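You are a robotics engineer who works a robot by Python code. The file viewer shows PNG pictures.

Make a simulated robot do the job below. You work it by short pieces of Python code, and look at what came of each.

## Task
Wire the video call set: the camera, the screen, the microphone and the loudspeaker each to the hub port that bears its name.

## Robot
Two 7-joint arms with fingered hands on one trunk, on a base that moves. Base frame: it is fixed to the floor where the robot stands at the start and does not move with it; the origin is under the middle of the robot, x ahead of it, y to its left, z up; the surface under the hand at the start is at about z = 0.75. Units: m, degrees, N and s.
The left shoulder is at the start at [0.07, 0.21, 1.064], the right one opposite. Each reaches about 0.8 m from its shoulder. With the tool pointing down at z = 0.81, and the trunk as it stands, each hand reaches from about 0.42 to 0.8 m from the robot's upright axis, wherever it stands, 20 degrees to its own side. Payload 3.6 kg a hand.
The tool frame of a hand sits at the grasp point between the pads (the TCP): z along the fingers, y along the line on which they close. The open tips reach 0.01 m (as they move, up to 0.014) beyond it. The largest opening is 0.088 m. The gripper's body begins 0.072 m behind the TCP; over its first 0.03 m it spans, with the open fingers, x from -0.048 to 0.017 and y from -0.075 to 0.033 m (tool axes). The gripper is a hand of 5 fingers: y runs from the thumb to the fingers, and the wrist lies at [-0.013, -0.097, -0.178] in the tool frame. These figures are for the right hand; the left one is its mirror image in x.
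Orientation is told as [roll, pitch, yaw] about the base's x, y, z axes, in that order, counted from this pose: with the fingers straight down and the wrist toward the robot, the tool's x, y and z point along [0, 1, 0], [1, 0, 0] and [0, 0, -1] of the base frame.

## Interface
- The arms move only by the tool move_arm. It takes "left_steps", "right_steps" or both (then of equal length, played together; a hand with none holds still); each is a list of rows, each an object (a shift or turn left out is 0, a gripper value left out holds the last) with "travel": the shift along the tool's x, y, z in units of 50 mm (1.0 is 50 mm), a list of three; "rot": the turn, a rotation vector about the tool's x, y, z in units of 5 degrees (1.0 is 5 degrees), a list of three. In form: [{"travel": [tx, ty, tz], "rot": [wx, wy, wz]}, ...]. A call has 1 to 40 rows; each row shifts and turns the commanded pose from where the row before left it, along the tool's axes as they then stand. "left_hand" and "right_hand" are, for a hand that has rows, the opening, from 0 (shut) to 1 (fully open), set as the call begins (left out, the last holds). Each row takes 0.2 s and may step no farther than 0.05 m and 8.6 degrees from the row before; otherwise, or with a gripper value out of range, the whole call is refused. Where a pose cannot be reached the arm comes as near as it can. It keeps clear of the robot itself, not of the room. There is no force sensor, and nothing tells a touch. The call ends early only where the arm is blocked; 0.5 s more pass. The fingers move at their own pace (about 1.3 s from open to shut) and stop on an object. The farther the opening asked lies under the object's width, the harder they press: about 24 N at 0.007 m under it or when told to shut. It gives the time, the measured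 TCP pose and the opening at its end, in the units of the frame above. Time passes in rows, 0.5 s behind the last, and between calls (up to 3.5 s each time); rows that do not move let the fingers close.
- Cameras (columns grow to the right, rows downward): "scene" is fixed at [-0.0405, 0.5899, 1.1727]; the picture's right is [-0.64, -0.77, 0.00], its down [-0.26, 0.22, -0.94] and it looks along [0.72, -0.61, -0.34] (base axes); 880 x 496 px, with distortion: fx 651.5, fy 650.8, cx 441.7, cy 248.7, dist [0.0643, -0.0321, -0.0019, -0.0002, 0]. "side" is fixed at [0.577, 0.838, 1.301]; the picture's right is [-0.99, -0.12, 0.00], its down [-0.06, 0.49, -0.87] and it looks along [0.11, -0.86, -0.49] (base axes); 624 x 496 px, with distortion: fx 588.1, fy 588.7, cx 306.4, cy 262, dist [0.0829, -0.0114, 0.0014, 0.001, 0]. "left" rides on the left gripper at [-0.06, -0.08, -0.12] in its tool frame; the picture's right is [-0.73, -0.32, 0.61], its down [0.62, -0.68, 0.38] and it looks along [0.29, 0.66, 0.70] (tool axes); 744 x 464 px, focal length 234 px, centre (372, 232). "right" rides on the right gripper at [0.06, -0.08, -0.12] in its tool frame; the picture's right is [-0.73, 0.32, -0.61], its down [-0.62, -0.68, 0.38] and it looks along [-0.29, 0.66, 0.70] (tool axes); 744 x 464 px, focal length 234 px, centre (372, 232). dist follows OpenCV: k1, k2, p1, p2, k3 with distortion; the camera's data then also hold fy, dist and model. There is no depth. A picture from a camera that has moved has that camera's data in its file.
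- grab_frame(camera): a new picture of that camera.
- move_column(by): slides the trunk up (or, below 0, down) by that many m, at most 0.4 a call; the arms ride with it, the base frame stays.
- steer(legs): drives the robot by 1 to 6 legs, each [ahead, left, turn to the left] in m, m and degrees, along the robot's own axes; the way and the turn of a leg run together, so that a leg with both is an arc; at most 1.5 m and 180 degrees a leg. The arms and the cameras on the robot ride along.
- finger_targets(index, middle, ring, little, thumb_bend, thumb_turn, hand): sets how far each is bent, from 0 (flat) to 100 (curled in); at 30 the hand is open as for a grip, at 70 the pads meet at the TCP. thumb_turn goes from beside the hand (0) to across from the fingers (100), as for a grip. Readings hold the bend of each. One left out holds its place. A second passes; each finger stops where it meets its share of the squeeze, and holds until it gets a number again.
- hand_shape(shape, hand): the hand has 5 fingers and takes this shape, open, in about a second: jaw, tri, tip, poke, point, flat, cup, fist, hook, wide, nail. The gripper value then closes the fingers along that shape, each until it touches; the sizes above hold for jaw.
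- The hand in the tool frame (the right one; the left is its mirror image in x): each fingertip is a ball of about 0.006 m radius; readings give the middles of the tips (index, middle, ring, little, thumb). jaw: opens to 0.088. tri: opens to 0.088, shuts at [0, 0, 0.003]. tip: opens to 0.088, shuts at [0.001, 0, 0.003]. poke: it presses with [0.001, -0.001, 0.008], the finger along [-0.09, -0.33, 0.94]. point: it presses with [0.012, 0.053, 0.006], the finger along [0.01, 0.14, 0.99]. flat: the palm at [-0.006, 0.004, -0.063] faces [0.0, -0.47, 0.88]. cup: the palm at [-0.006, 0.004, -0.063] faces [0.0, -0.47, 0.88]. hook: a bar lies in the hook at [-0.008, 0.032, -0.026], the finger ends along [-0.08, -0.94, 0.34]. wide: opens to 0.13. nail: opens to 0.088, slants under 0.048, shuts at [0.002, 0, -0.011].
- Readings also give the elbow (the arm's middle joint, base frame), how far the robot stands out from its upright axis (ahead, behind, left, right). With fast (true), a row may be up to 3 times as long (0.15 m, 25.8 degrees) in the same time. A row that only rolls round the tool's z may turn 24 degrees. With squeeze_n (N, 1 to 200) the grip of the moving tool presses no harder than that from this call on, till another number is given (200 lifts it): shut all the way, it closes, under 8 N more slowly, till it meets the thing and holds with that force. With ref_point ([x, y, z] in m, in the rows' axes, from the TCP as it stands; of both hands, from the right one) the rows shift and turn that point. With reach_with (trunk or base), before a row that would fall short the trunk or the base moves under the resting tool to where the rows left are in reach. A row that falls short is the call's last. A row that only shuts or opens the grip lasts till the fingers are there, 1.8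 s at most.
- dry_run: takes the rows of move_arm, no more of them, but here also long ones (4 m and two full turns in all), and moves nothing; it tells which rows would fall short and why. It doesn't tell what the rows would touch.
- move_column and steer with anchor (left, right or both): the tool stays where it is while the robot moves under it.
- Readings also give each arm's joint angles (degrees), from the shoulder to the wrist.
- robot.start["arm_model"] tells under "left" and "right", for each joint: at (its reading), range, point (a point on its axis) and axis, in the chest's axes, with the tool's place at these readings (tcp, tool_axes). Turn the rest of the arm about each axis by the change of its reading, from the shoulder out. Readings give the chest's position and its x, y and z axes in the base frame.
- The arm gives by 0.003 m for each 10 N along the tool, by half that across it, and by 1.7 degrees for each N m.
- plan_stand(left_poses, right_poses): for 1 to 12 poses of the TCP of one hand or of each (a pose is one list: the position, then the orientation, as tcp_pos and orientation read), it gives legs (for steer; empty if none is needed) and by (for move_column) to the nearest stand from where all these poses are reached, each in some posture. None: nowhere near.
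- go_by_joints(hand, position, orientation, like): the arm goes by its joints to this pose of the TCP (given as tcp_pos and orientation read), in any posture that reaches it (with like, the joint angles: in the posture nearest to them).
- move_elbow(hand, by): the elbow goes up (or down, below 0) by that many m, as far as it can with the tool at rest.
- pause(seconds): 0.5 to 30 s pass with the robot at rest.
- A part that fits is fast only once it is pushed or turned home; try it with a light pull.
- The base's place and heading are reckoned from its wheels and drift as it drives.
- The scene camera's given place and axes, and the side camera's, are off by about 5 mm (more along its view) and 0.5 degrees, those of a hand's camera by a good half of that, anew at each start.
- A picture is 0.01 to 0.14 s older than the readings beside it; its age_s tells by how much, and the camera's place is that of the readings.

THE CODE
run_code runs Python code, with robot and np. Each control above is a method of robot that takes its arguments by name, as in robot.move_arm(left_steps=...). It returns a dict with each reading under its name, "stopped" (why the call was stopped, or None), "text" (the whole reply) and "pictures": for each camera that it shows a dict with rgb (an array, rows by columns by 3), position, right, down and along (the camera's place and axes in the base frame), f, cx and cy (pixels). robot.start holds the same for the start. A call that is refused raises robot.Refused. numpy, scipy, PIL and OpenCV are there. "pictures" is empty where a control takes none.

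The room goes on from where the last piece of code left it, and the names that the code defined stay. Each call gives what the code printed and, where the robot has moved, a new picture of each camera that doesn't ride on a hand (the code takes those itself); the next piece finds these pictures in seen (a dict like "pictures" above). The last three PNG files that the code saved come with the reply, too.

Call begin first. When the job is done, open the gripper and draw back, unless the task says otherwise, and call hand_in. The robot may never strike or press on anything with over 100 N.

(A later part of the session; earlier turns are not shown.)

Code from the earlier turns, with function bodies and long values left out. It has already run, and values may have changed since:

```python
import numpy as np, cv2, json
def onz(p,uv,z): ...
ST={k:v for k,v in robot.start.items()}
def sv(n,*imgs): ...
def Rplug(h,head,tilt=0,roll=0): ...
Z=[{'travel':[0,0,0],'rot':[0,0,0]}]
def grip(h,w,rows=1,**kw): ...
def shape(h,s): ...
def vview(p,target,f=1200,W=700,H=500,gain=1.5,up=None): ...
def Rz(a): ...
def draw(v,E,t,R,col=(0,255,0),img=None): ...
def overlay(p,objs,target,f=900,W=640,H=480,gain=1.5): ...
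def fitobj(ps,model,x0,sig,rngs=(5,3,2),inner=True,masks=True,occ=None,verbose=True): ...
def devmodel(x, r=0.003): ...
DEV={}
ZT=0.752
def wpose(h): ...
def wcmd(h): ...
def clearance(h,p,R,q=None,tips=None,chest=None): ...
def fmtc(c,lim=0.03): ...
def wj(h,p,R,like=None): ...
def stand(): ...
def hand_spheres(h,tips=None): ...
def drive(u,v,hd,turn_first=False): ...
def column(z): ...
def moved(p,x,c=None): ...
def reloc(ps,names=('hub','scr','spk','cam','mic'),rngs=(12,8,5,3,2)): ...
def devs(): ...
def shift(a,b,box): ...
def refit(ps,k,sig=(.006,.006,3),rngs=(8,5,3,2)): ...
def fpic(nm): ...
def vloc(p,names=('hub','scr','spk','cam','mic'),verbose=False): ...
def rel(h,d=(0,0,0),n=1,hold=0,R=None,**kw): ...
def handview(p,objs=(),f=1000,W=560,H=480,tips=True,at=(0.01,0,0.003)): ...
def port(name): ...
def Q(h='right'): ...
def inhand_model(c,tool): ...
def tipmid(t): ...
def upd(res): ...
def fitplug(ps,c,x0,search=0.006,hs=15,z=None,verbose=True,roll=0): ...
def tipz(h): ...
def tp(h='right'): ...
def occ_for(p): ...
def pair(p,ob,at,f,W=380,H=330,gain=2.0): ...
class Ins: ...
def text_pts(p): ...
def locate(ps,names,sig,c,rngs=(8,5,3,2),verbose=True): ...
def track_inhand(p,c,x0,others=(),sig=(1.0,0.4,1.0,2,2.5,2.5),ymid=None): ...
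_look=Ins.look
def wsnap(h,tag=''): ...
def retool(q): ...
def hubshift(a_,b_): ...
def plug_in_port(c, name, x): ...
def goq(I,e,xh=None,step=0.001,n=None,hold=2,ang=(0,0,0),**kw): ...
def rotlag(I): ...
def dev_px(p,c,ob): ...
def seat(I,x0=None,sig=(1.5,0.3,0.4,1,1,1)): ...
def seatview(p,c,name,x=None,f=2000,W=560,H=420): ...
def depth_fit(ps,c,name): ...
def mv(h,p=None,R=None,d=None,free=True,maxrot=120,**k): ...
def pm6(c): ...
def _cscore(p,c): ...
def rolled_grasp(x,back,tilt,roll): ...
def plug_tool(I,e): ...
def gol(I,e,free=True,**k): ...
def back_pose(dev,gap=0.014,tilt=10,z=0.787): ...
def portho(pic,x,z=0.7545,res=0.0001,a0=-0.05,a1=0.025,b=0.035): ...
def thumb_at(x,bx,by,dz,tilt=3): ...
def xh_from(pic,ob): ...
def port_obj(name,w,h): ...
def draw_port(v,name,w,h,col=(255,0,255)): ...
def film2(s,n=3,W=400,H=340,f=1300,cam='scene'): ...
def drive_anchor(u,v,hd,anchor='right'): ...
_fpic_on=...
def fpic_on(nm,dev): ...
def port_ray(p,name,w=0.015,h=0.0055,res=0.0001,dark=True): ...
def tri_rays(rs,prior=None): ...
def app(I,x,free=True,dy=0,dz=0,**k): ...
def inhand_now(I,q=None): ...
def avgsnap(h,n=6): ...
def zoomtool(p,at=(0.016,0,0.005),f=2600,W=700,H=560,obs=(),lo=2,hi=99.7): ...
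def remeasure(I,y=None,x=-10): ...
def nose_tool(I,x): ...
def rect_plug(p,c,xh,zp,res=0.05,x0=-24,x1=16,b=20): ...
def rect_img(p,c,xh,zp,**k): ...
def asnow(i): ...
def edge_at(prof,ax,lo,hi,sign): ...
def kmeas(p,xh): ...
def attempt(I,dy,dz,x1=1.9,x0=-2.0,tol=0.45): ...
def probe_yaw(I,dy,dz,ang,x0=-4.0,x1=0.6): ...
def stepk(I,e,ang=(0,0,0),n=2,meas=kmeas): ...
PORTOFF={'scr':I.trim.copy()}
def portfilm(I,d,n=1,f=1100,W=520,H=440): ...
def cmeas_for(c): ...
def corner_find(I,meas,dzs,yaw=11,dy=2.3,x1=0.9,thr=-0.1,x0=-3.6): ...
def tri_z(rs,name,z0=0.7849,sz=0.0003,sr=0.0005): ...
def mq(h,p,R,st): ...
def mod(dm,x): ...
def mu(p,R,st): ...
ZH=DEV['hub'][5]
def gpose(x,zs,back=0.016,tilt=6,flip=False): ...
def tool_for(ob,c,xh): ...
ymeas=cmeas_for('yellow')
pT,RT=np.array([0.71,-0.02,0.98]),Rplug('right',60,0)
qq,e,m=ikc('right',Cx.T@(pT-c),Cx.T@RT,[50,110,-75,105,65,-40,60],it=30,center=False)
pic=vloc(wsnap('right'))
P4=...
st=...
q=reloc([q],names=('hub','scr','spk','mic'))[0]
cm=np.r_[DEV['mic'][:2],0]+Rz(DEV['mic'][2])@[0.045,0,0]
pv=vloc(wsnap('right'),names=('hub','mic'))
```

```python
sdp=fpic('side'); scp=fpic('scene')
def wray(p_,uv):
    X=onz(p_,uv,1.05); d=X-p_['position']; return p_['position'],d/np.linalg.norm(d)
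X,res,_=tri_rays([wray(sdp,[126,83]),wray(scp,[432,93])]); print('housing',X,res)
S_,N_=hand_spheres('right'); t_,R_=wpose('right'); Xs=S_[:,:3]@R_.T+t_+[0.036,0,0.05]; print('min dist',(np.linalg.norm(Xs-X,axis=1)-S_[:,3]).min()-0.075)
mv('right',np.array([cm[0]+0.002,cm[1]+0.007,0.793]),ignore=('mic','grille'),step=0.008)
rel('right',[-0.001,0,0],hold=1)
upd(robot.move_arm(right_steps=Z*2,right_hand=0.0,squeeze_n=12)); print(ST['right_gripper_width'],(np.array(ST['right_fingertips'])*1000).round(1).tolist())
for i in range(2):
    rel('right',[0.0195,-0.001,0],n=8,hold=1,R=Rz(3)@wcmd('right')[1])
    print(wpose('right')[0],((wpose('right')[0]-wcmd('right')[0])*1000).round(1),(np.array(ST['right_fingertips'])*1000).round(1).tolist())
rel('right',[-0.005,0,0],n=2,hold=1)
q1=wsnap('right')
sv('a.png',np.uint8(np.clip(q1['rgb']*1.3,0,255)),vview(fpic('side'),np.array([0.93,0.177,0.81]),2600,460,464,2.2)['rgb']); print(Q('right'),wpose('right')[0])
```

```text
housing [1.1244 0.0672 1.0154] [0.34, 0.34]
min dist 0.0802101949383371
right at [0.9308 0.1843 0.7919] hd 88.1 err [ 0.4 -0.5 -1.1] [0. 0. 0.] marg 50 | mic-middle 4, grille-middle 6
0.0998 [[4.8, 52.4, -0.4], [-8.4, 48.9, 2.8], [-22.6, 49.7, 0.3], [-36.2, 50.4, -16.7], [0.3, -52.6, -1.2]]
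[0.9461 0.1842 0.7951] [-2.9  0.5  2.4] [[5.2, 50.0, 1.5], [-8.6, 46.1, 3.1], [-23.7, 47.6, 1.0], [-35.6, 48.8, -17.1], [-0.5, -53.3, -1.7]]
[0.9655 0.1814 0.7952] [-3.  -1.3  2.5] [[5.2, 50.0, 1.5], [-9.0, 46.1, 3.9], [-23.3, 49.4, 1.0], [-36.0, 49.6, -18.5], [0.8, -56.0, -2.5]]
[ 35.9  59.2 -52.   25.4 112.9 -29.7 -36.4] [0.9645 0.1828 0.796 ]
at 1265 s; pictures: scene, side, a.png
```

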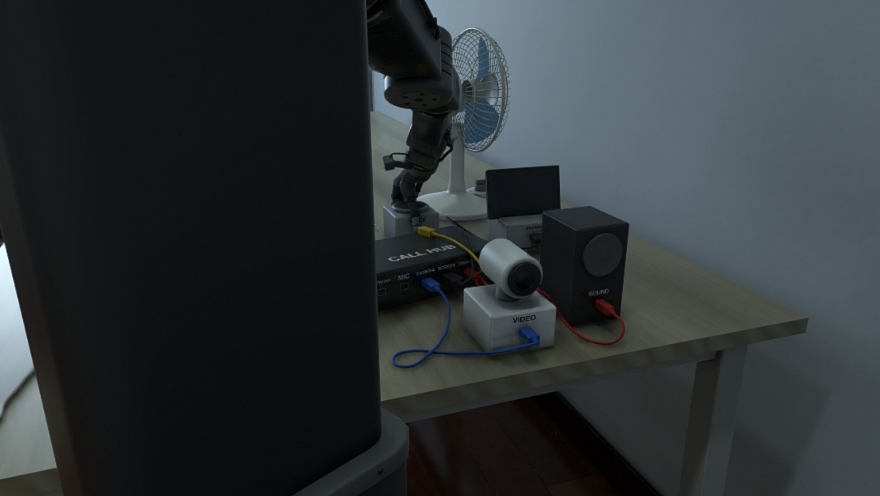

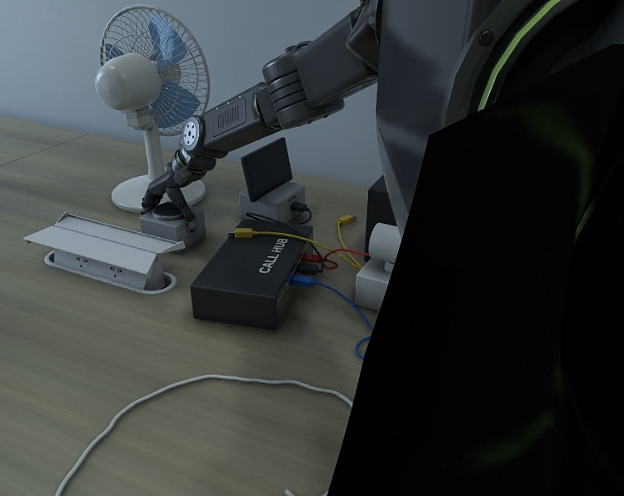

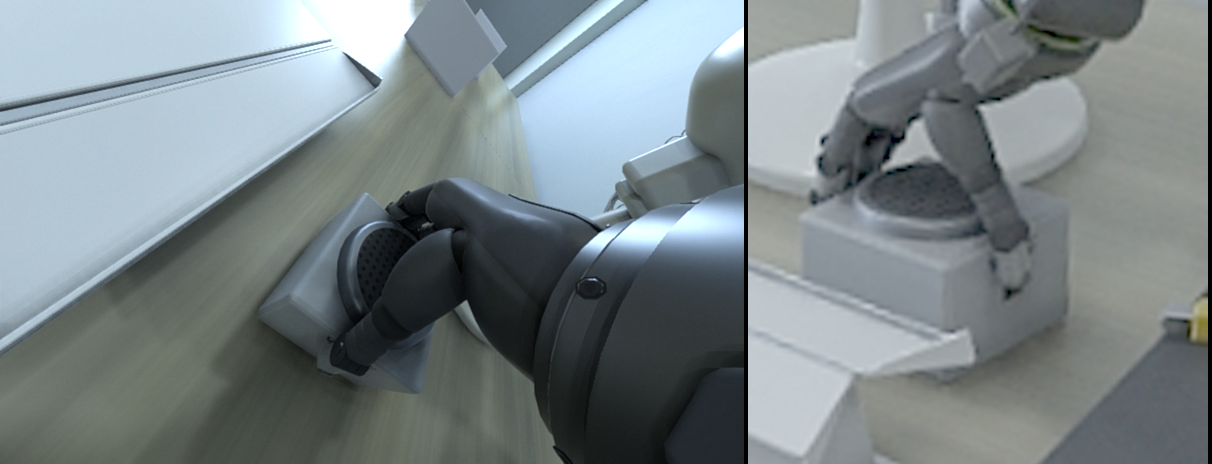

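```python
upd(robot.move_arm(right_steps=Z*3,right_hand=0.9,squeeze_n=12)); 
DEV['mic'][0]+=0.033; DEV['mic'][2]+=2
mv('right',d=[-0.001,0,0.07],ignore=('mic','grille'),step=0.01)
mv('right',np.array([0.88,0.16,0.92]),Rplug('right',75))
shape('right','tri'); grip('right',0.024)
mv('right',np.array([0.82,0.11,0.89]),Rplug('right',42))
qa=vloc(avgsnap('right'),names=('hub','scr','spk'))
refit([qa,fpic('side')],'mic')
MP=[]
for pos,hd,tl in (((0.81,0.125,0.865),45,15),((0.835,0.14,0.855),25,12),((0.85,0.17,0.85),15,10)):
    mv('right',np.array(pos),Rplug('right',hd,tl),hold=2); MP.append(avgsnap('right')); print(Q())
refit(MP,'mic')
MV=[]
for p_ in MP:
    x=locate([p_],['mic'],[.0015]*3+[.0015]*3,p_['tool'][0],rngs=(4,2,1.5),verbose=False); MV.append(moved(p_,x,p_['tool'][0])); print((x[:3]*1000).round(1))
rs=[port_ray(p_,'mic',w=0.013,h=0.011) for p_ in MV]
for r_ in rs: print(np.round(r_[2],2))
X,res,sg=tri_rays(rs); print(Rz(DEV['mic'][2]).T@(X-port('mic')[0])*1000,res,sg); print(tri_z(rs,'mic'))
sv('a.png',overlay(MV[1],devs(),np.array([0.92,0.177,0.79]),800,640,480,1.5),vview(fpic('side'),np.array([0.92,0.177,0.79]),3600,560,480,2.2)['rgb'])
```

```text
right at [0.9627 0.1826 0.865 ] hd 94.0 err [ 0.2 -0.   2.3] [-0.1  0.3 -0.1] marg 48 | 
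right at [0.8809 0.1614 0.921 ] hd 74.8 err [0.9 1.4 1. ] [-0.   0.2 -0.2] marg 48 | 
right width 0.0263 bend [59.0, 59.0, 95.0, 96.0, 58.0, 100.0] 
   tips mm [[7.7, 18.1, 2.9], [-6.9, 17.5, 3.0], [-20.7, -6.0, -46.0], [-30.8, -7.2, -51.5], [0.4, -17.9, 1.5]]
right at [0.8213 0.1089 0.8888] hd 41.8 err [ 1.3 -1.1 -1.2] [-0.1  0.1 -0.2] marg 40 | 
fit [0.9146 0.1729 0.6125] n 184 med 0.31
mic moved from start by mm [60.4 -4.5] deg -0.3
right at [0.8114 0.1279 0.8656] hd 45.2 err [1.4 2.9 0.6] [ 0.2 -0.1  0.3] marg 35 | 
  WARNING shoulder [ 41.3 102.6 -96.   93.4  18.2 -22.8 137.2]
[ 41.3 102.6 -96.   93.4  18.2 -22.8 137.2]
right at [0.8356 0.141  0.8556] hd 25.0 err [0.6 1.  0.6] [-0.2  0.  -0. ] marg 35 | 
[ 41.2  94.6 -87.8  91.4  37.2 -45.7 133.2]
right at [0.8498 0.1705 0.8523] hd 15.2 err [-0.2  0.5  2.3] [-0.2  0.1  0.2] marg 21 | 
[ 43.8  88.1 -84.1  89.   43.2 -59.6 134.1]
fit [0.9151 0.1743 0.724 ] n 469 med 0.4
mic moved from start by mm [60.9 -3. ] deg -0.2
[-0.1  0.6  0.6]
[ 0.9 -0.2 -1.3]
[ 0.2 -1.1 -2.5]
[ 0.23  2.41 12.9   8.3 ]
[ 0.32  3.5  12.9   8.2 ]
[ 0.08  3.17 12.9   8.2 ]
[0.1044 0.0942 2.7104] [0.3, 0.22, 0.2] [0.7117 0.4943 1.4478]
(array([ 1.1536, -0.5708,  0.3034]), array([0.3443, 0.3114, 0.2938]))
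at 1280 s; pictures: scene, side, a.png
```

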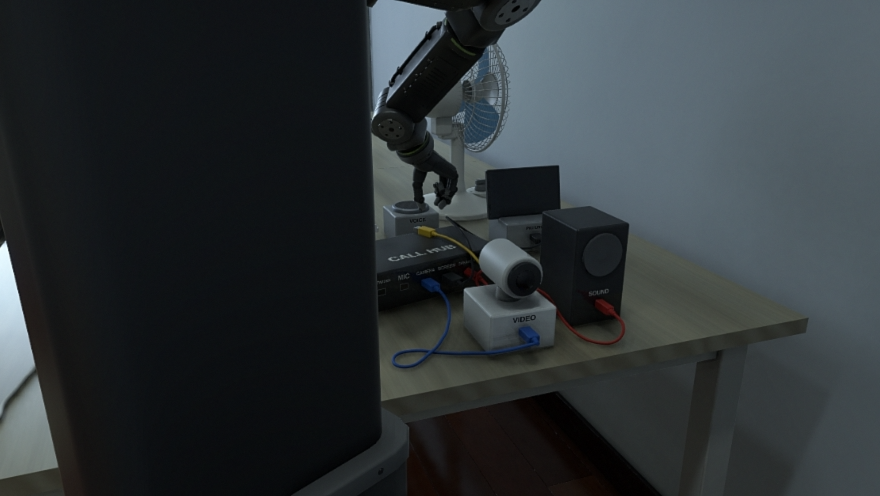

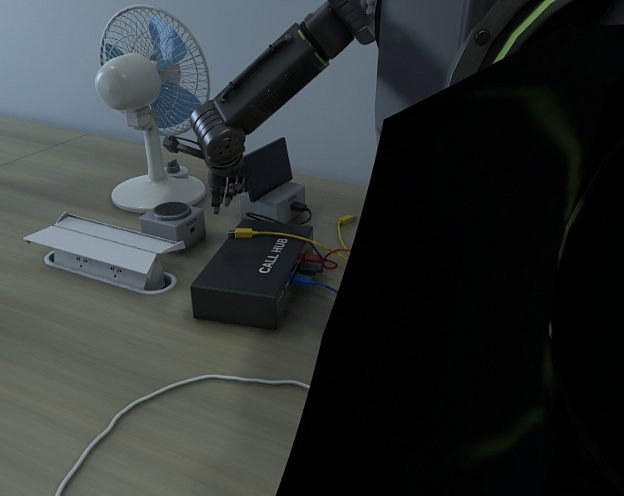

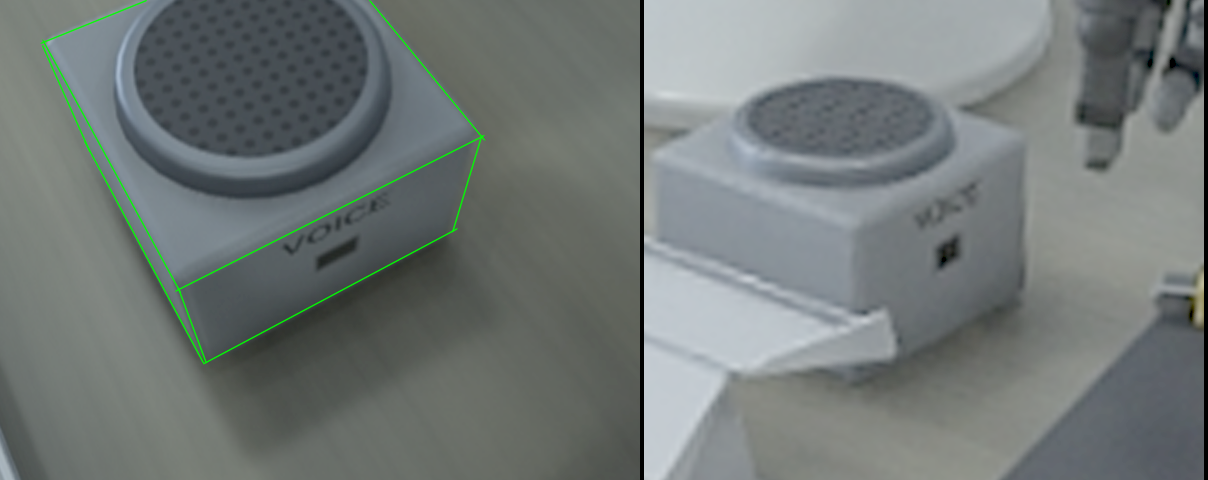

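```python
def avgfix(nm,dev,n=6):
    ps=[fpic(nm) for _ in range(n)]; b=fpic_on(nm,dev) if nm=='side' else _fpic_on(nm,dev)
    b=dict(b); b['rgb']=np.uint8(np.round(np.mean([p_['rgb'].astype(float) for p_ in ps],0)))
    for k in list(b):
        if k.startswith('cso') or k in('gray','g','gx','gy','hm'): b.pop(k)
    return b
sd_=avgfix('side','mic')
r_=port_ray(sd_,'mic',w=0.013,h=0.011); print(np.round(r_[2],2))
X,res,sg=tri_rays(rs+[r_]); print(Rz(DEV['mic'][2]).T@(X-port('mic')[0])*1000,res,sg)
r0=port_ray(fpic('side'),'mic',w=0.013,h=0.011); print('raw side',np.round(r0[2],2))
v=vview(sd_,port('mic')[0],5000,600,500,2.2); draw(v,*devmodel(DEV['mic'])); draw_port(v,'mic',0.0129,0.009)
v2=vview(MV[0],port('mic')[0],1400,600,500,1.6); draw(v2,*devmodel(DEV['mic'])); draw_port(v2,'mic',0.0129,0.009)
sv('a.png',v['rgb'],v2['rgb'])
```

```text
[-2.47  0.05 12.8   9.5 ]
[ 0.1858 -0.4594  1.4136] [0.71, 0.71, 0.33, 1.51] [0.4282 0.378  0.6615]
raw side [-3.44  0.19 12.7   9.6 ]
at 1280 s; pictures: a.png
```

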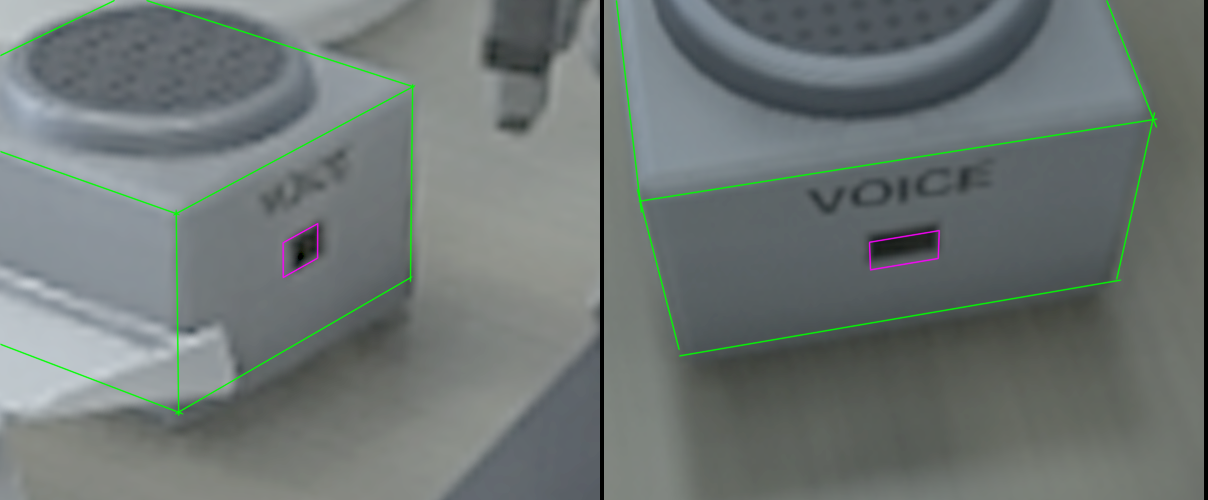

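```python
MICRAYS=[(Rz(DEV['mic'][2]).T@(r_[0]-port('mic')[0]),Rz(DEV['mic'][2]).T@r_[1]) for r_ in rs]
mv('right',np.array([0.78,0.185,0.875]),Rplug('right',28,0),hold=2); pic=avgsnap('right')
xY=fitplug([pic],'yellow',[0.792,0.205,27],search=0.006,hs=15,z=ZH+0.007)
gp,gR=gpose(xY,ZH,tilt=-2); mv('right',gp+[0,0,0.02],gR,hold=2); pic=avgsnap('right')
sd_=fpic_on('side','hub'); sc_=fpic_on('scene','hub'); pv=vloc(pic,names=('hub','mic'))
x6=fitobj([pv,sd_,sc_],pm6('yellow'),[xY[0],xY[1],ZH+0.0062,0,4,xY[2]],[.002,.002,.0005,2,5,3],rngs=(3,2,1.25),masks=False,occ=occ_for(pv))
ob=pm6('yellow')(x6)
sv('a.png',handview(pv,[ob],at=(0.005,0,0.02),W=440),pair(sd_,ob,ob[1]-ob[2]@[0.01,0,0],7000,380,240),pair(sc_,ob,ob[1]-ob[2]@[0.01,0,0],7000,380,240)); print(Q(),pv['tool'][0]-pic['tool'][0])
```

```text
right at [0.779  0.185  0.8739] hd 28.0 err [-1.  -0.  -1.1] [ 0.2 -0.1 -0. ] marg 18 | 
yellow sil [0.7893 0.2071] 27.8 edge [ 0.7903  0.207  27.0082]
right at [0.775  0.1989 0.8472] hd 27.2 err [-1.2 -0.9  0.9] [ 0.2 -0.2  0.2] marg 15 | 
fit [ 0.7923  0.2054  0.8225 -1.7487  1.8713 26.1681] n 129 med 0.25
[ 40.3  93.3 -85.3 105.2  40.  -65.6 128.6] [0.0011 0.0009 0.0016]
at 1283 s; pictures: scene, side, a.png
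```

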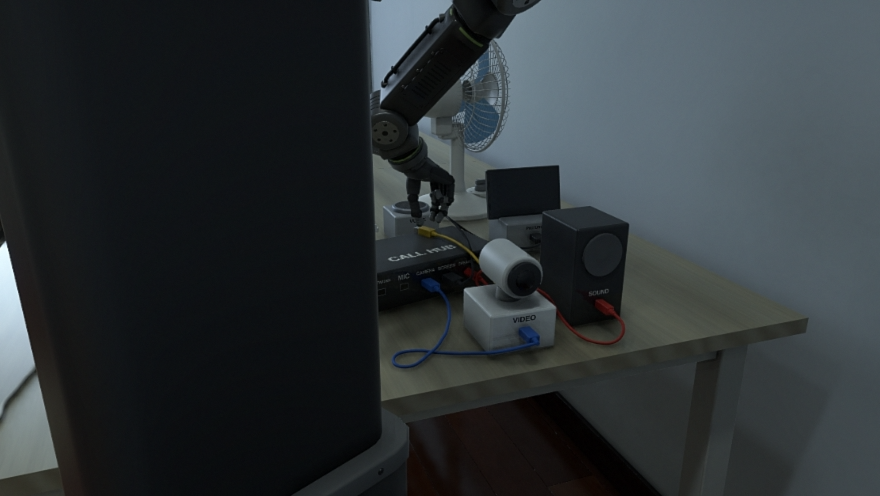

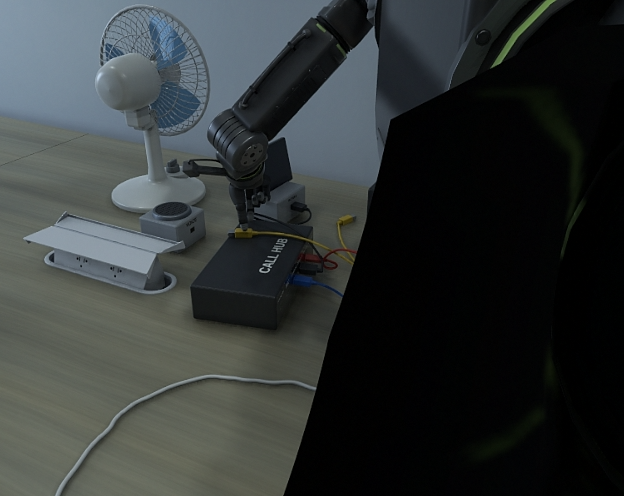

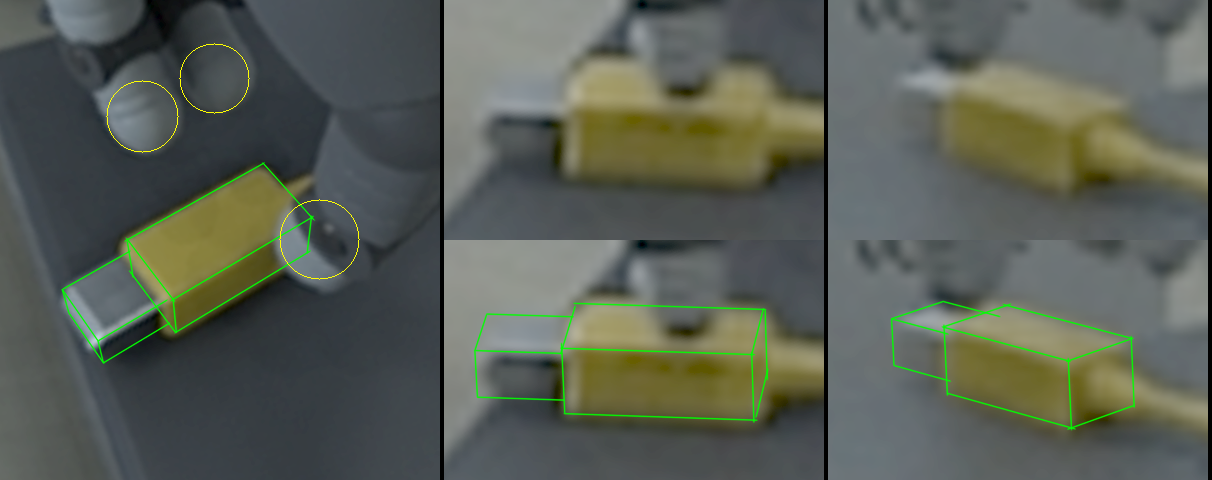

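```python
x6[3]=0;x6[4]=1.0; ob=pm6('yellow')(x6); XH=np.array([15.5,0,4.6,0,-6,0])
gp,gR=tool_for(ob,'yellow',XH); gp=gp-(pv['tool'][0]-pic['tool'][0])
mv('right',gp+[0,0,0.004],gR,ignore=('hub',),hold=2,step=0.005)
for k in range(4):
    pv=vloc(wsnap('right'),names=('hub','mic')); xh0=xh_from(pv,ob); print(xh0.round(1),(tipz('right')-(ZH-ZT)*1000).round(1)); e=xh0[:3]-XH[:3]
    if abs(e).max()<0.8: break
    rel('right',pv['tool'][1]@e*0.75e-3,n=1,hold=2)
grip('right',0,squeeze_n=14)
rel('right',[0,0,0.012],n=3,hold=1)
mv('right',np.array([0.82,0.19,0.86]),Rplug('right',15,6),free=False,hold=2)
pic=avgsnap('right'); pv=vloc(pic,names=('hub','mic')); sd_=fpic_on('side','hub'); sc_=fpic_on('scene','hub')
xh=track_inhand(pv,'yellow',xh0,others=[sd_,sc_],ymid=tipmid(pic['tips'])); print(xh.round(1),tp())
ob=inhand_model('yellow',pv['tool'])(xh)
sv('a.png',rect_img(pic,'yellow',xh,4.0)[:700],np.vstack([pair(sd_,ob,ob[1]-ob[2]@[0.008,0,0],7000,400,175),pair(sc_,ob,ob[1]-ob[2]@[0.008,0,0],7000,400,175)])); print(Q())
```

```text
right at [0.7757 0.1983 0.8267] hd 26.0 err [-1.2  0.8 -1.4] [-0.   0.1 -0.2] marg 22 | hub-middle 1
[18.8 -0.3  5.8  0.  -5.9 -0.2] [7.5 6.9 8.6]
[15.4 -0.6  5.   0.1 -5.8 -0.5] [8.4 7.8 9.4]
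right width 0.0073 bend [67.0, 67.0, 97.0, 98.0, 66.0, 100.0] 
   tips mm [[6.9, 8.7, 4.1], [-8.1, 9.0, 3.0], [-21.2, -5.9, -48.0], [-30.0, -6.8, -54.4], [-1.2, -13.0, 3.4]]
right at [0.8196 0.1877 0.8599] hd 15.1 err [-0.4 -2.3 -0.1] [-0.1 -0.   0.1] marg 14 | 
[12.8 -2.1  5.4 -1.  -7.1 -0.4] ([[6.9, 8.7, 4.1], [-8.1, 9.0, 3.0], [-1.2, -13.0, 3.4]], 0.0068)
[ 42.3  90.5 -81.9  97.1  44.2 -66.5 134.6]
at 1288 s; pictures: scene, side, a.png
```

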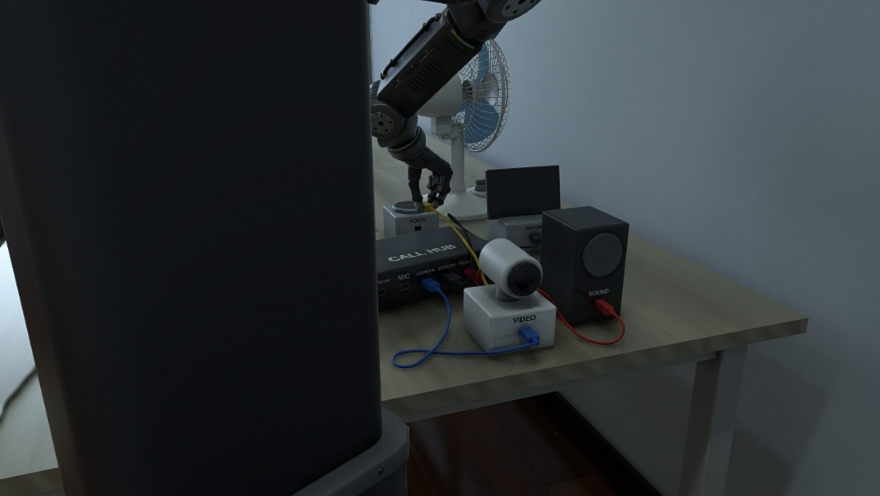

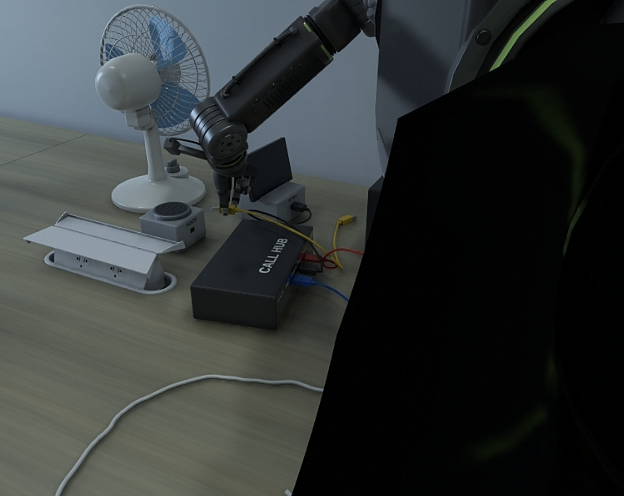

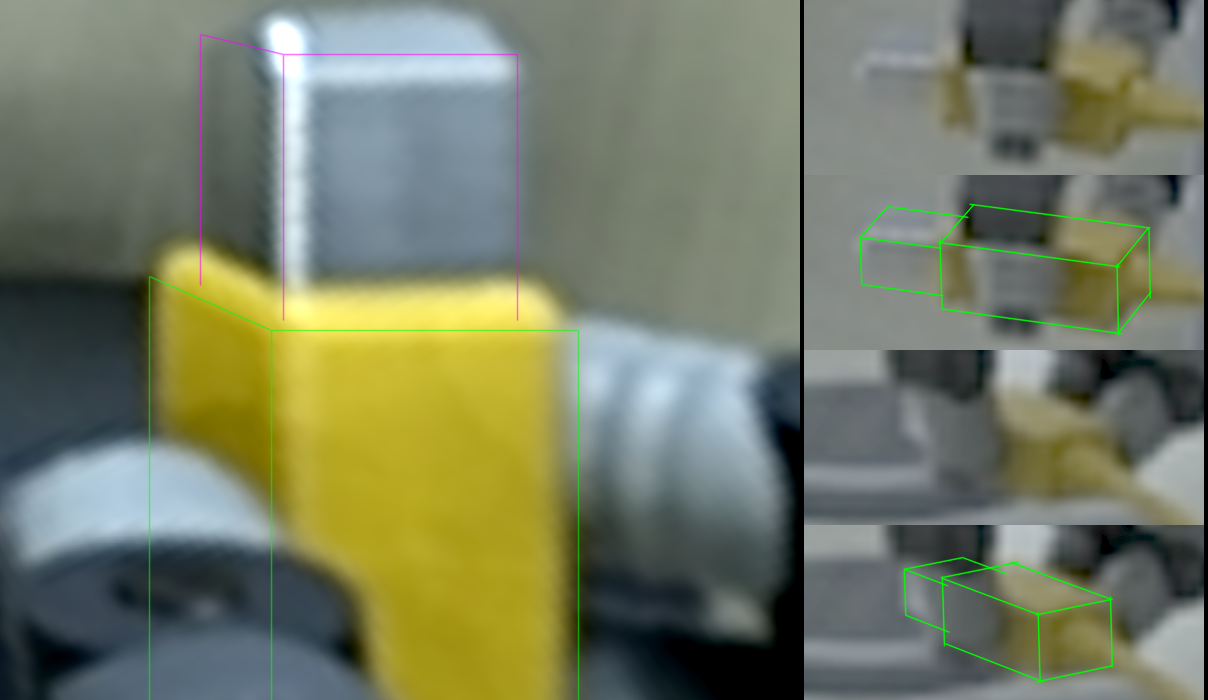

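```python
I=Ins('mic','yellow',[13.8,-2.0,5.0,-0.5,-4.3,-2.2]); I.VR=[];I.hist=[];I.B=[]
scp=avgfix('scene','mic'); r_=port_ray(scp,'mic',w=0.013,h=0.011); print('scene',np.round(r_[2],2))
r0=port_ray(fpic('scene'),'mic',w=0.013,h=0.011); print('raw scene',np.round(r0[2],2))
im0=vview(scp,port('mic')[0],6000,400,400,2.2); draw(im0,*devmodel(DEV['mic'])); draw_port(im0,'mic',0.0129,0.009)
pp,RR=I.target([-14,0,60]); mv('right',pp,RR,free=False,hold=1)
pp,RR=I.target([-10,0,25]); mv('right',pp,RR,free=False,hold=2,step=0.008)
q=_look(I,True,True)
pp,RR=I.target([-9,0,2]); mv('right',pp,RR,free=False,hold=2,step=0.005)
q=_look(I,True,True); sd_=fpic_on('side','mic'); I.hist.append((q,I.xh.copy(),sd_)); print(ymeas(q,I.xh).round(1))
pic=avgsnap('right')
sv('a.png',rect_img(pic,'yellow',I.xh,4.0)[:700],np.vstack([im0['rgb'][50:350],vview(fpic('side'),np.array([0.87,0.175,0.795]),3600,400,400,2.3)['rgb']])); print(Q())
```

```text
scene [-2.24  0.74 12.7   9.1 ]
raw scene [-2.86  0.34 12.7   9.1 ]
right at [0.8741 0.17   0.8501] hd -1.5 err [ 0.5 -2.3  1.5] [ 0.2 -0.   0. ] marg 8 | 
right at [0.8793 0.1712 0.8148] hd -1.5 err [ 1.7 -1.1  1.2] [ 0.1 -0.   0. ] marg 12 | 
tip [-10.27  -1.81  25.79] ang [0.2 0.1 0. ] lag [0. 0. 0.] vis-read [-1.8 -0.8 -0.4] tips [[6.9, 8.7, 4.1], [-8.1, 9.0, 3.0], [-1.2, -13.0, 3.4]]
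right at [0.8802 0.1727 0.7895] hd -1.4 err [ 1.4 -1.5 -0.3] [ 0.2 -0.2  0.2] marg 15 | hub-little 13
tip [-8.28 -0.62  1.14] ang [-0.  -0.3  0.1] lag [ 0.4 -0.3 -0.5] vis-read [-0.8 -0.9 -0.3] tips [[6.9, 8.7, 4.1], [-8.1, 9.0, 3.0], [-1.2, -13.0, 3.4]]
[ 1.2  2.1 -1.5 20. ]
[ 45.6  68.2 -82.8  59.2  54.8 -66.2 129.6]
at 1293 s; pictures: scene, side, a.png
```

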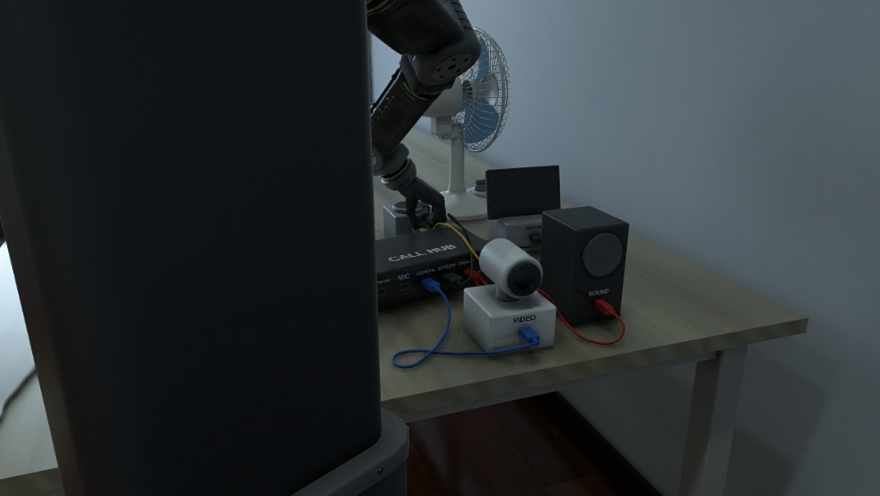

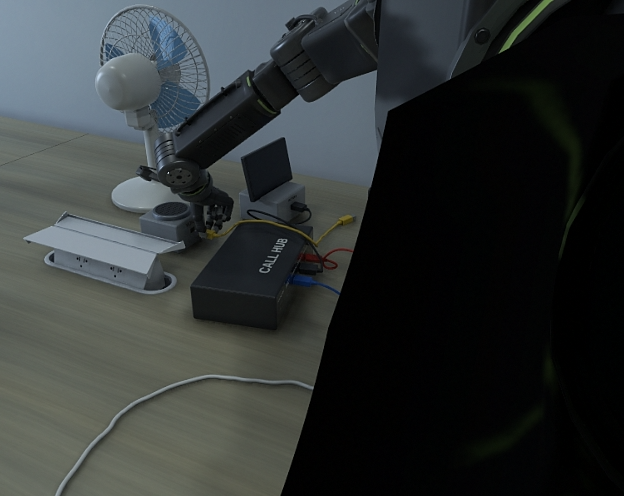

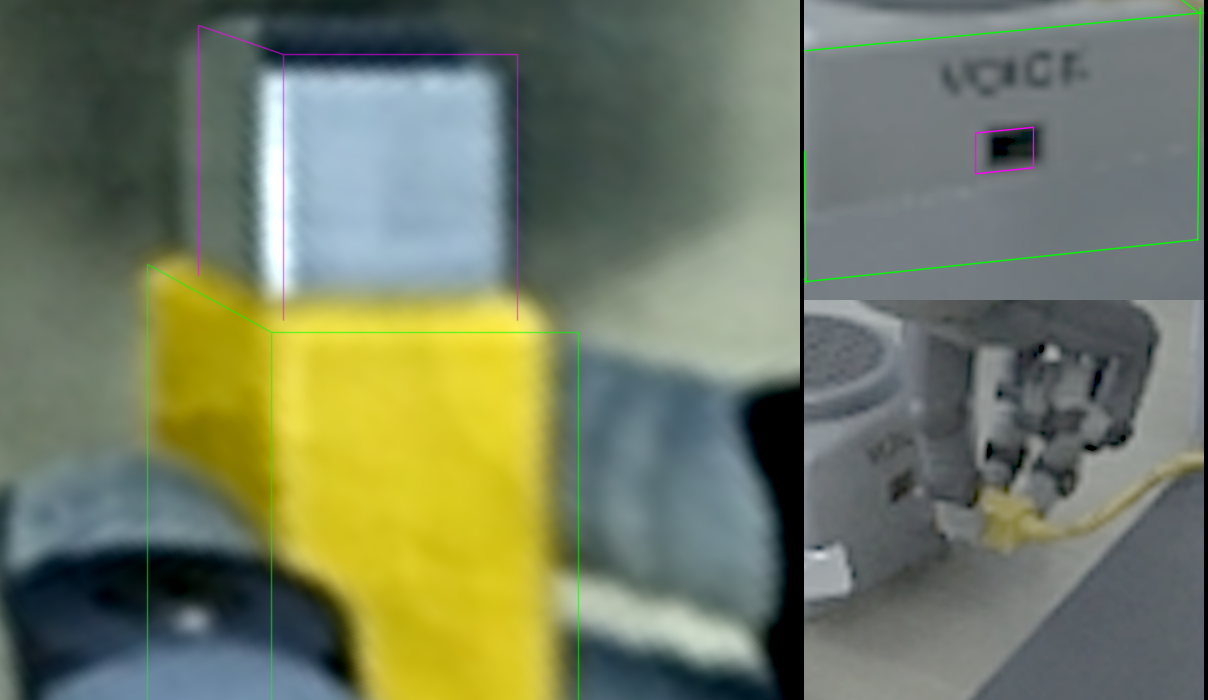

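```python
I.xh=np.array([13.7,-2.3,5.6,-0.5,-5.5,-2.2]); I.trim=np.array([1.1,-0.7,0.3])
q=gol(I,[-6,0,0]); print(ymeas(q,I.xh).round(1))
side0=fpic('side'); MBOX=(140,205,180,238)
res=corner_find(I,ymeas,(0.0,0.9,-0.9),yaw=11,dy=2.3,x1=0.9,thr=-0.1,x0=-4.0); print(res,Q())
print(shift(side0,fpic('side'),MBOX))
sv('a.png',*film2(I,3))
```

```text
tip [-4.8  -0.35 -0.33] ang [-0.2  0.3  0. ] lag [ 0.1  0.2 -0.3] vis-read [-0.5 -1.3  0.4] tips [[6.9, 8.7, 4.1], [-8.1, 9.0, 3.0], [-1.2, -13.0, 3.4]]
[ 1.1  1.6 -1.  20.2]
  pre [-3.7  2.7 -0.1] [ 0.9  1.5  0.2 20.4]
cmd [0.9, 2.3, 0.0] (0, 0, 11) at [0.  0.9 0.5] lag [-0.9 -1.3  0.6] plug [ 1.   1.8 -1.9 20.2] ABS DEPTH 1.0
(0.0, np.float64(0.05337697003709985)) [ 44.4  70.1 -83.2  60.8  51.2 -58.9 123.7]
(array([-0.01, -0.04], dtype=float32), 0.998)
at 1297 s; pictures: scene, side, a.png
```

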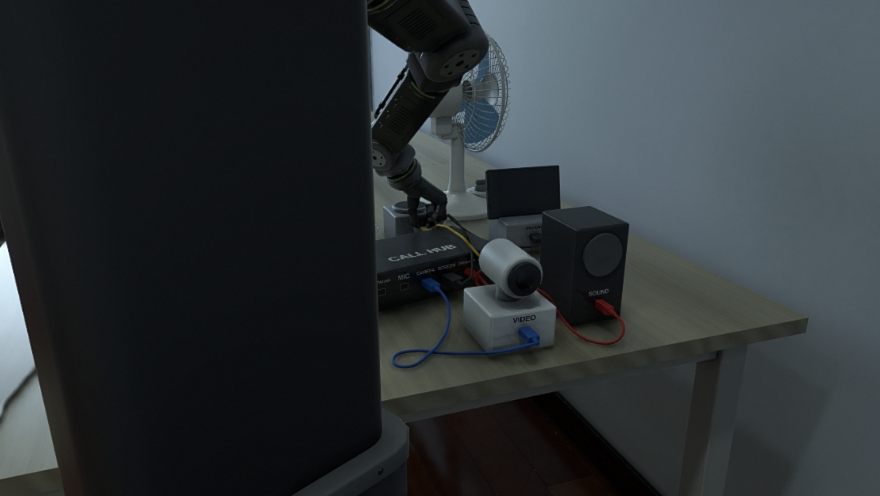

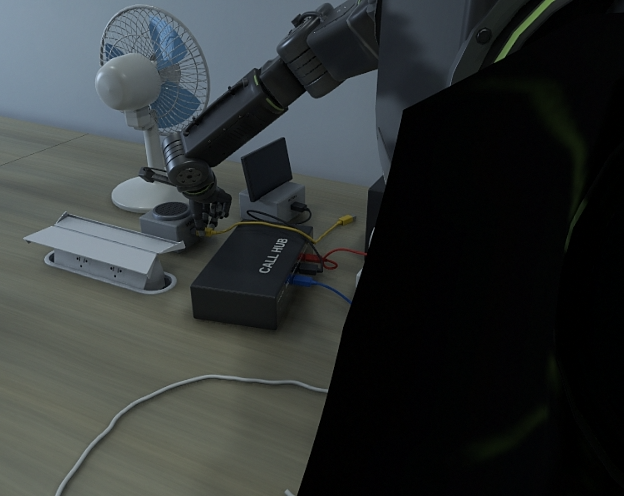

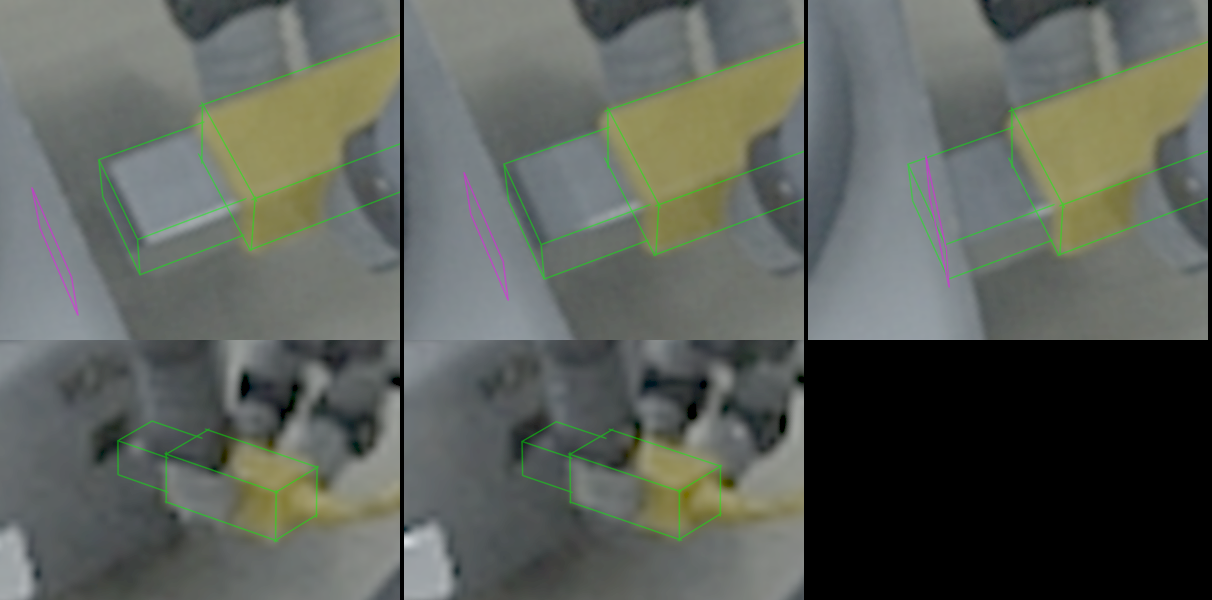

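```python
dz=0.2
d1=stepk(I,[2.0,-0.3,dz],(0,0,9),meas=ymeas)
d2=stepk(I,[3.0,-0.8,dz],(0,0,4),meas=ymeas)
print(shift(side0,fpic('side'),MBOX))
if I.lag[0]>-1.8:
    d3=stepk(I,[4.6,-0.6,dz],meas=ymeas)
sv('a.png',*film2(I,3)); print(Q('right'))
```

```text
cmd [2.0, -0.3, 0.2] (0, 0, 9) at [ 0.8 -0.7  0.9] lag [-1.2 -0.4  0.6] plug [ 1.   1.9 -1.7 20.4] ABS DEPTH 1.8
cmd [3.0, -0.8, 0.2] (0, 0, 4) at [ 2.6 -0.9 -0.1] lag [-0.4 -0.2 -0.4] plug [ 0.9  1.6  0.2 20.4] ABS DEPTH 3.5
(array([-0.03, -0.  ], dtype=float32), 0.999)
cmd [4.6, -0.6, 0.2] (0, 0, 0) at [ 4.3 -0.7  0.1] lag [-0.3 -0.  -0.1] plug [ 1.2  1.4  1.  20.3] ABS DEPTH 5.6
[ 45.7  65.6 -81.1  54.   54.5 -65.3 127.2]
at 1299 s; pictures: scene, side, a.png
```

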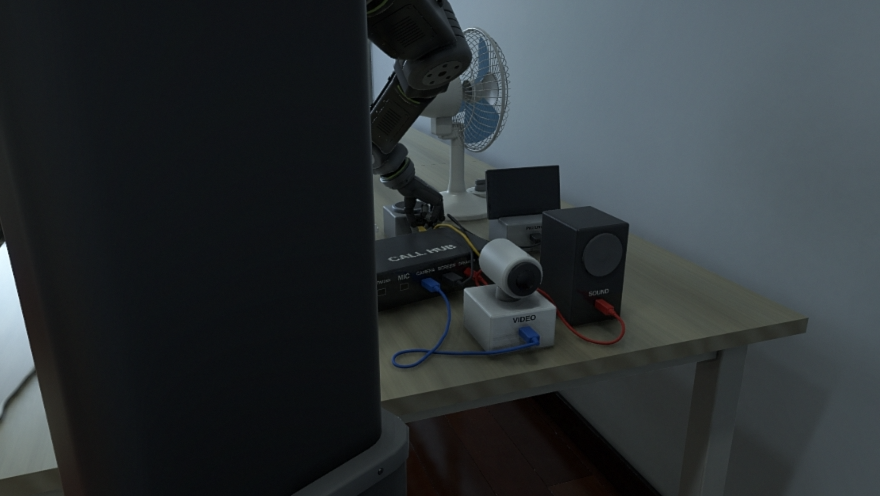

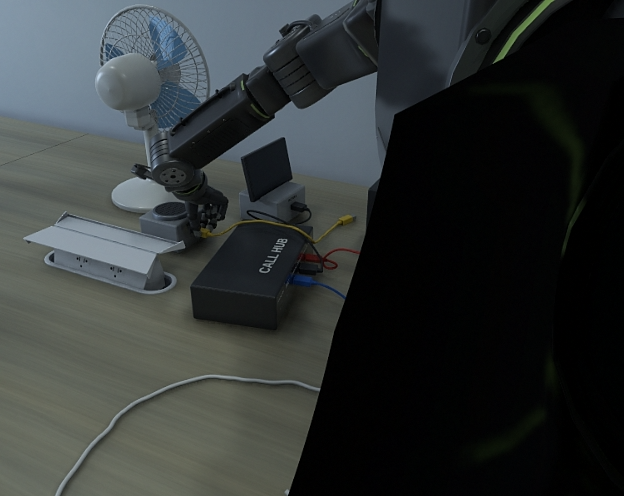

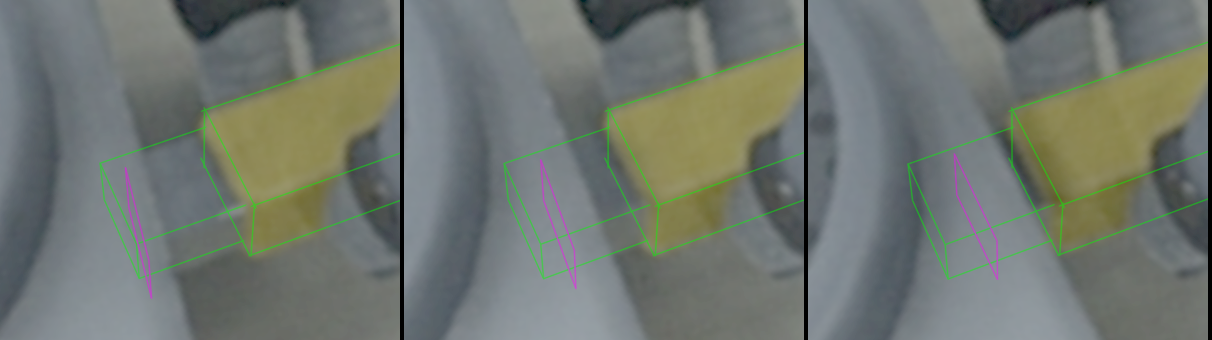

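```python
for xx in (6.5,8.3,10.0):
    d=stepk(I,[xx,-0.5,0.1],meas=ymeas); print('   ',shift(side0,fpic('side'),MBOX),fmtc(clearance('right',*wpose('right'))))
    if I.lag[0]<-2.2: break
sd_=fpic_on('side','mic'); I.hist[-1]=(I.hist[-1][0],I.hist[-1][1],sd_)
sv('a.png',*film2(I,1),np.uint8(np.clip(I.hist[-1][0]['rgb']*1.3,0,255))); print(Q('right'))
```

```text
cmd [6.5, -0.5, 0.1] (0, 0, 0) at [ 5.2 -0.4  0.8] lag [-1.3  0.2  0.7] plug [ 1.   1.5  0.  20.1] ABS DEPTH 6.2
    (array([0.  , 0.02], dtype=float32), 0.999) mic-index 8, grille-index 21, hub-little 27, table-middle 28
cmd [8.3, -0.5, 0.1] (0, 0, 0) at [ 6.5 -0.7  1.1] lag [-1.8 -0.2  1.1] plug [-0.2  1.7 -1.1 19.9] ABS DEPTH 6.3
    (array([-0.01,  0.01], dtype=float32), 0.999) mic-index 5, grille-index 19, table-middle 27, hub-little 29
cmd [10.0, -0.5, 0.1] (0, 0, 0) at [ 7.3 -1.5  0.6] lag [-2.7 -0.9  0.5] plug [-1.2  1.9 -2.5 20. ] ABS DEPTH 6.1
    (array([-0.02,  0.  ], dtype=float32), 0.999) mic-index 5, grille-index 20, table-middle 27, hub-little 29
[ 46.   64.8 -80.8  52.3  54.7 -65.2 126.1]
at 1302 s; pictures: scene, side, a.png
```

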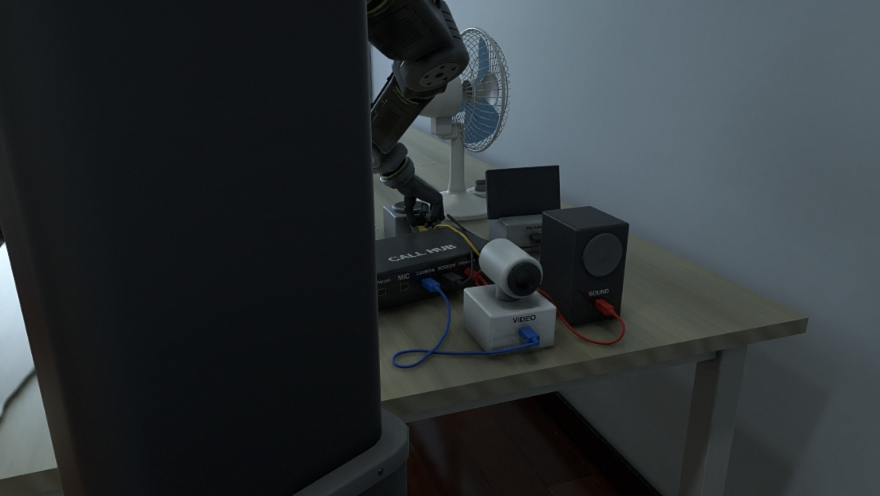

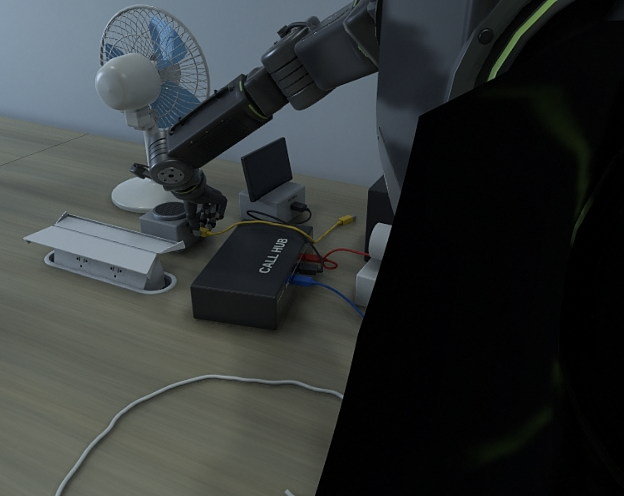

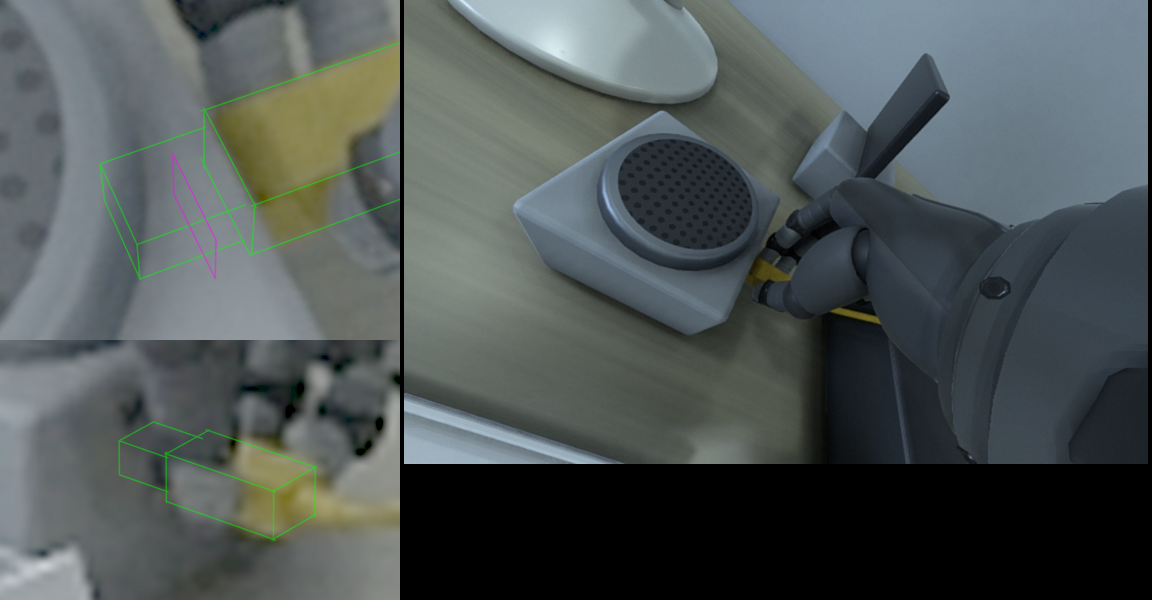

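```python
d=stepk(I,[11.2,0.2,-0.3],meas=ymeas); print('   ',shift(side0,fpic('side'),MBOX))
goq(I,[8.0,-0.3,0],n=2)
grip('right',0.0225,rows=2)
q=_look(I,False,True); sd_=fpic_on('side','mic'); I.hist.append((q,I.xh.copy(),sd_))
PORTOFF['mic']=np.array([1.1,-0.7,0.3])
ims=portfilm(I,7.5,1)
gol(I,[7.3,0,0],xh=[17.0,-0.8,4.8,0,-11,0]); I.B=I.B[-2:]
ims+=portfilm(I,7.5,1)
sv('a.png',*ims); print(Q('right'),fmtc(clearance('right',*wpose('right'))))
```

```text
cmd [11.2, 0.2, -0.3] (0, 0, 0) at [ 8.4 -0.9  0.2] lag [-2.8 -1.   0.6] plug [-2.7  1.6 -1.  19.9] ABS DEPTH 5.7
    (array([-0.02,  0.01], dtype=float32), 0.999)
right width 0.0226 bend [59.0, 59.0, 95.0, 96.0, 59.0, 100.0] 
   tips mm [[6.8, 18.2, 3.5], [-7.5, 17.8, 4.2], [-21.1, -5.7, -47.3], [-30.6, -7.1, -52.0], [0.4, -17.9, 2.3]]
tip [ 9.09 -1.37 -0.16] ang [ 0.2  0.1 -0.2] lag [-0.  -0.3 -0.4] vis-read [-0.5 -0.5  0.1] tips [[6.8, 18.2, 3.5], [-7.5, 17.8, 4.2], [0.4, -17.9, 2.3]]
tip [ 8.48 -1.89 -0.33] ang [ 0.1 -0.2 -0.2] lag [ 0.1 -0.8 -0.6] vis-read [-0.5 -0.4  0.4] tips [[6.8, 18.2, 3.5], [-7.5, 17.3, 1.9], [0.4, -17.9, 2.3]]
[ 43.   68.5 -81.6  60.7  48.5 -61.3 136.2] mic-index 8, hub-little 22, table-middle 23, grille-index 26
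at 1307 s; pictures: scene, side, a.png
```

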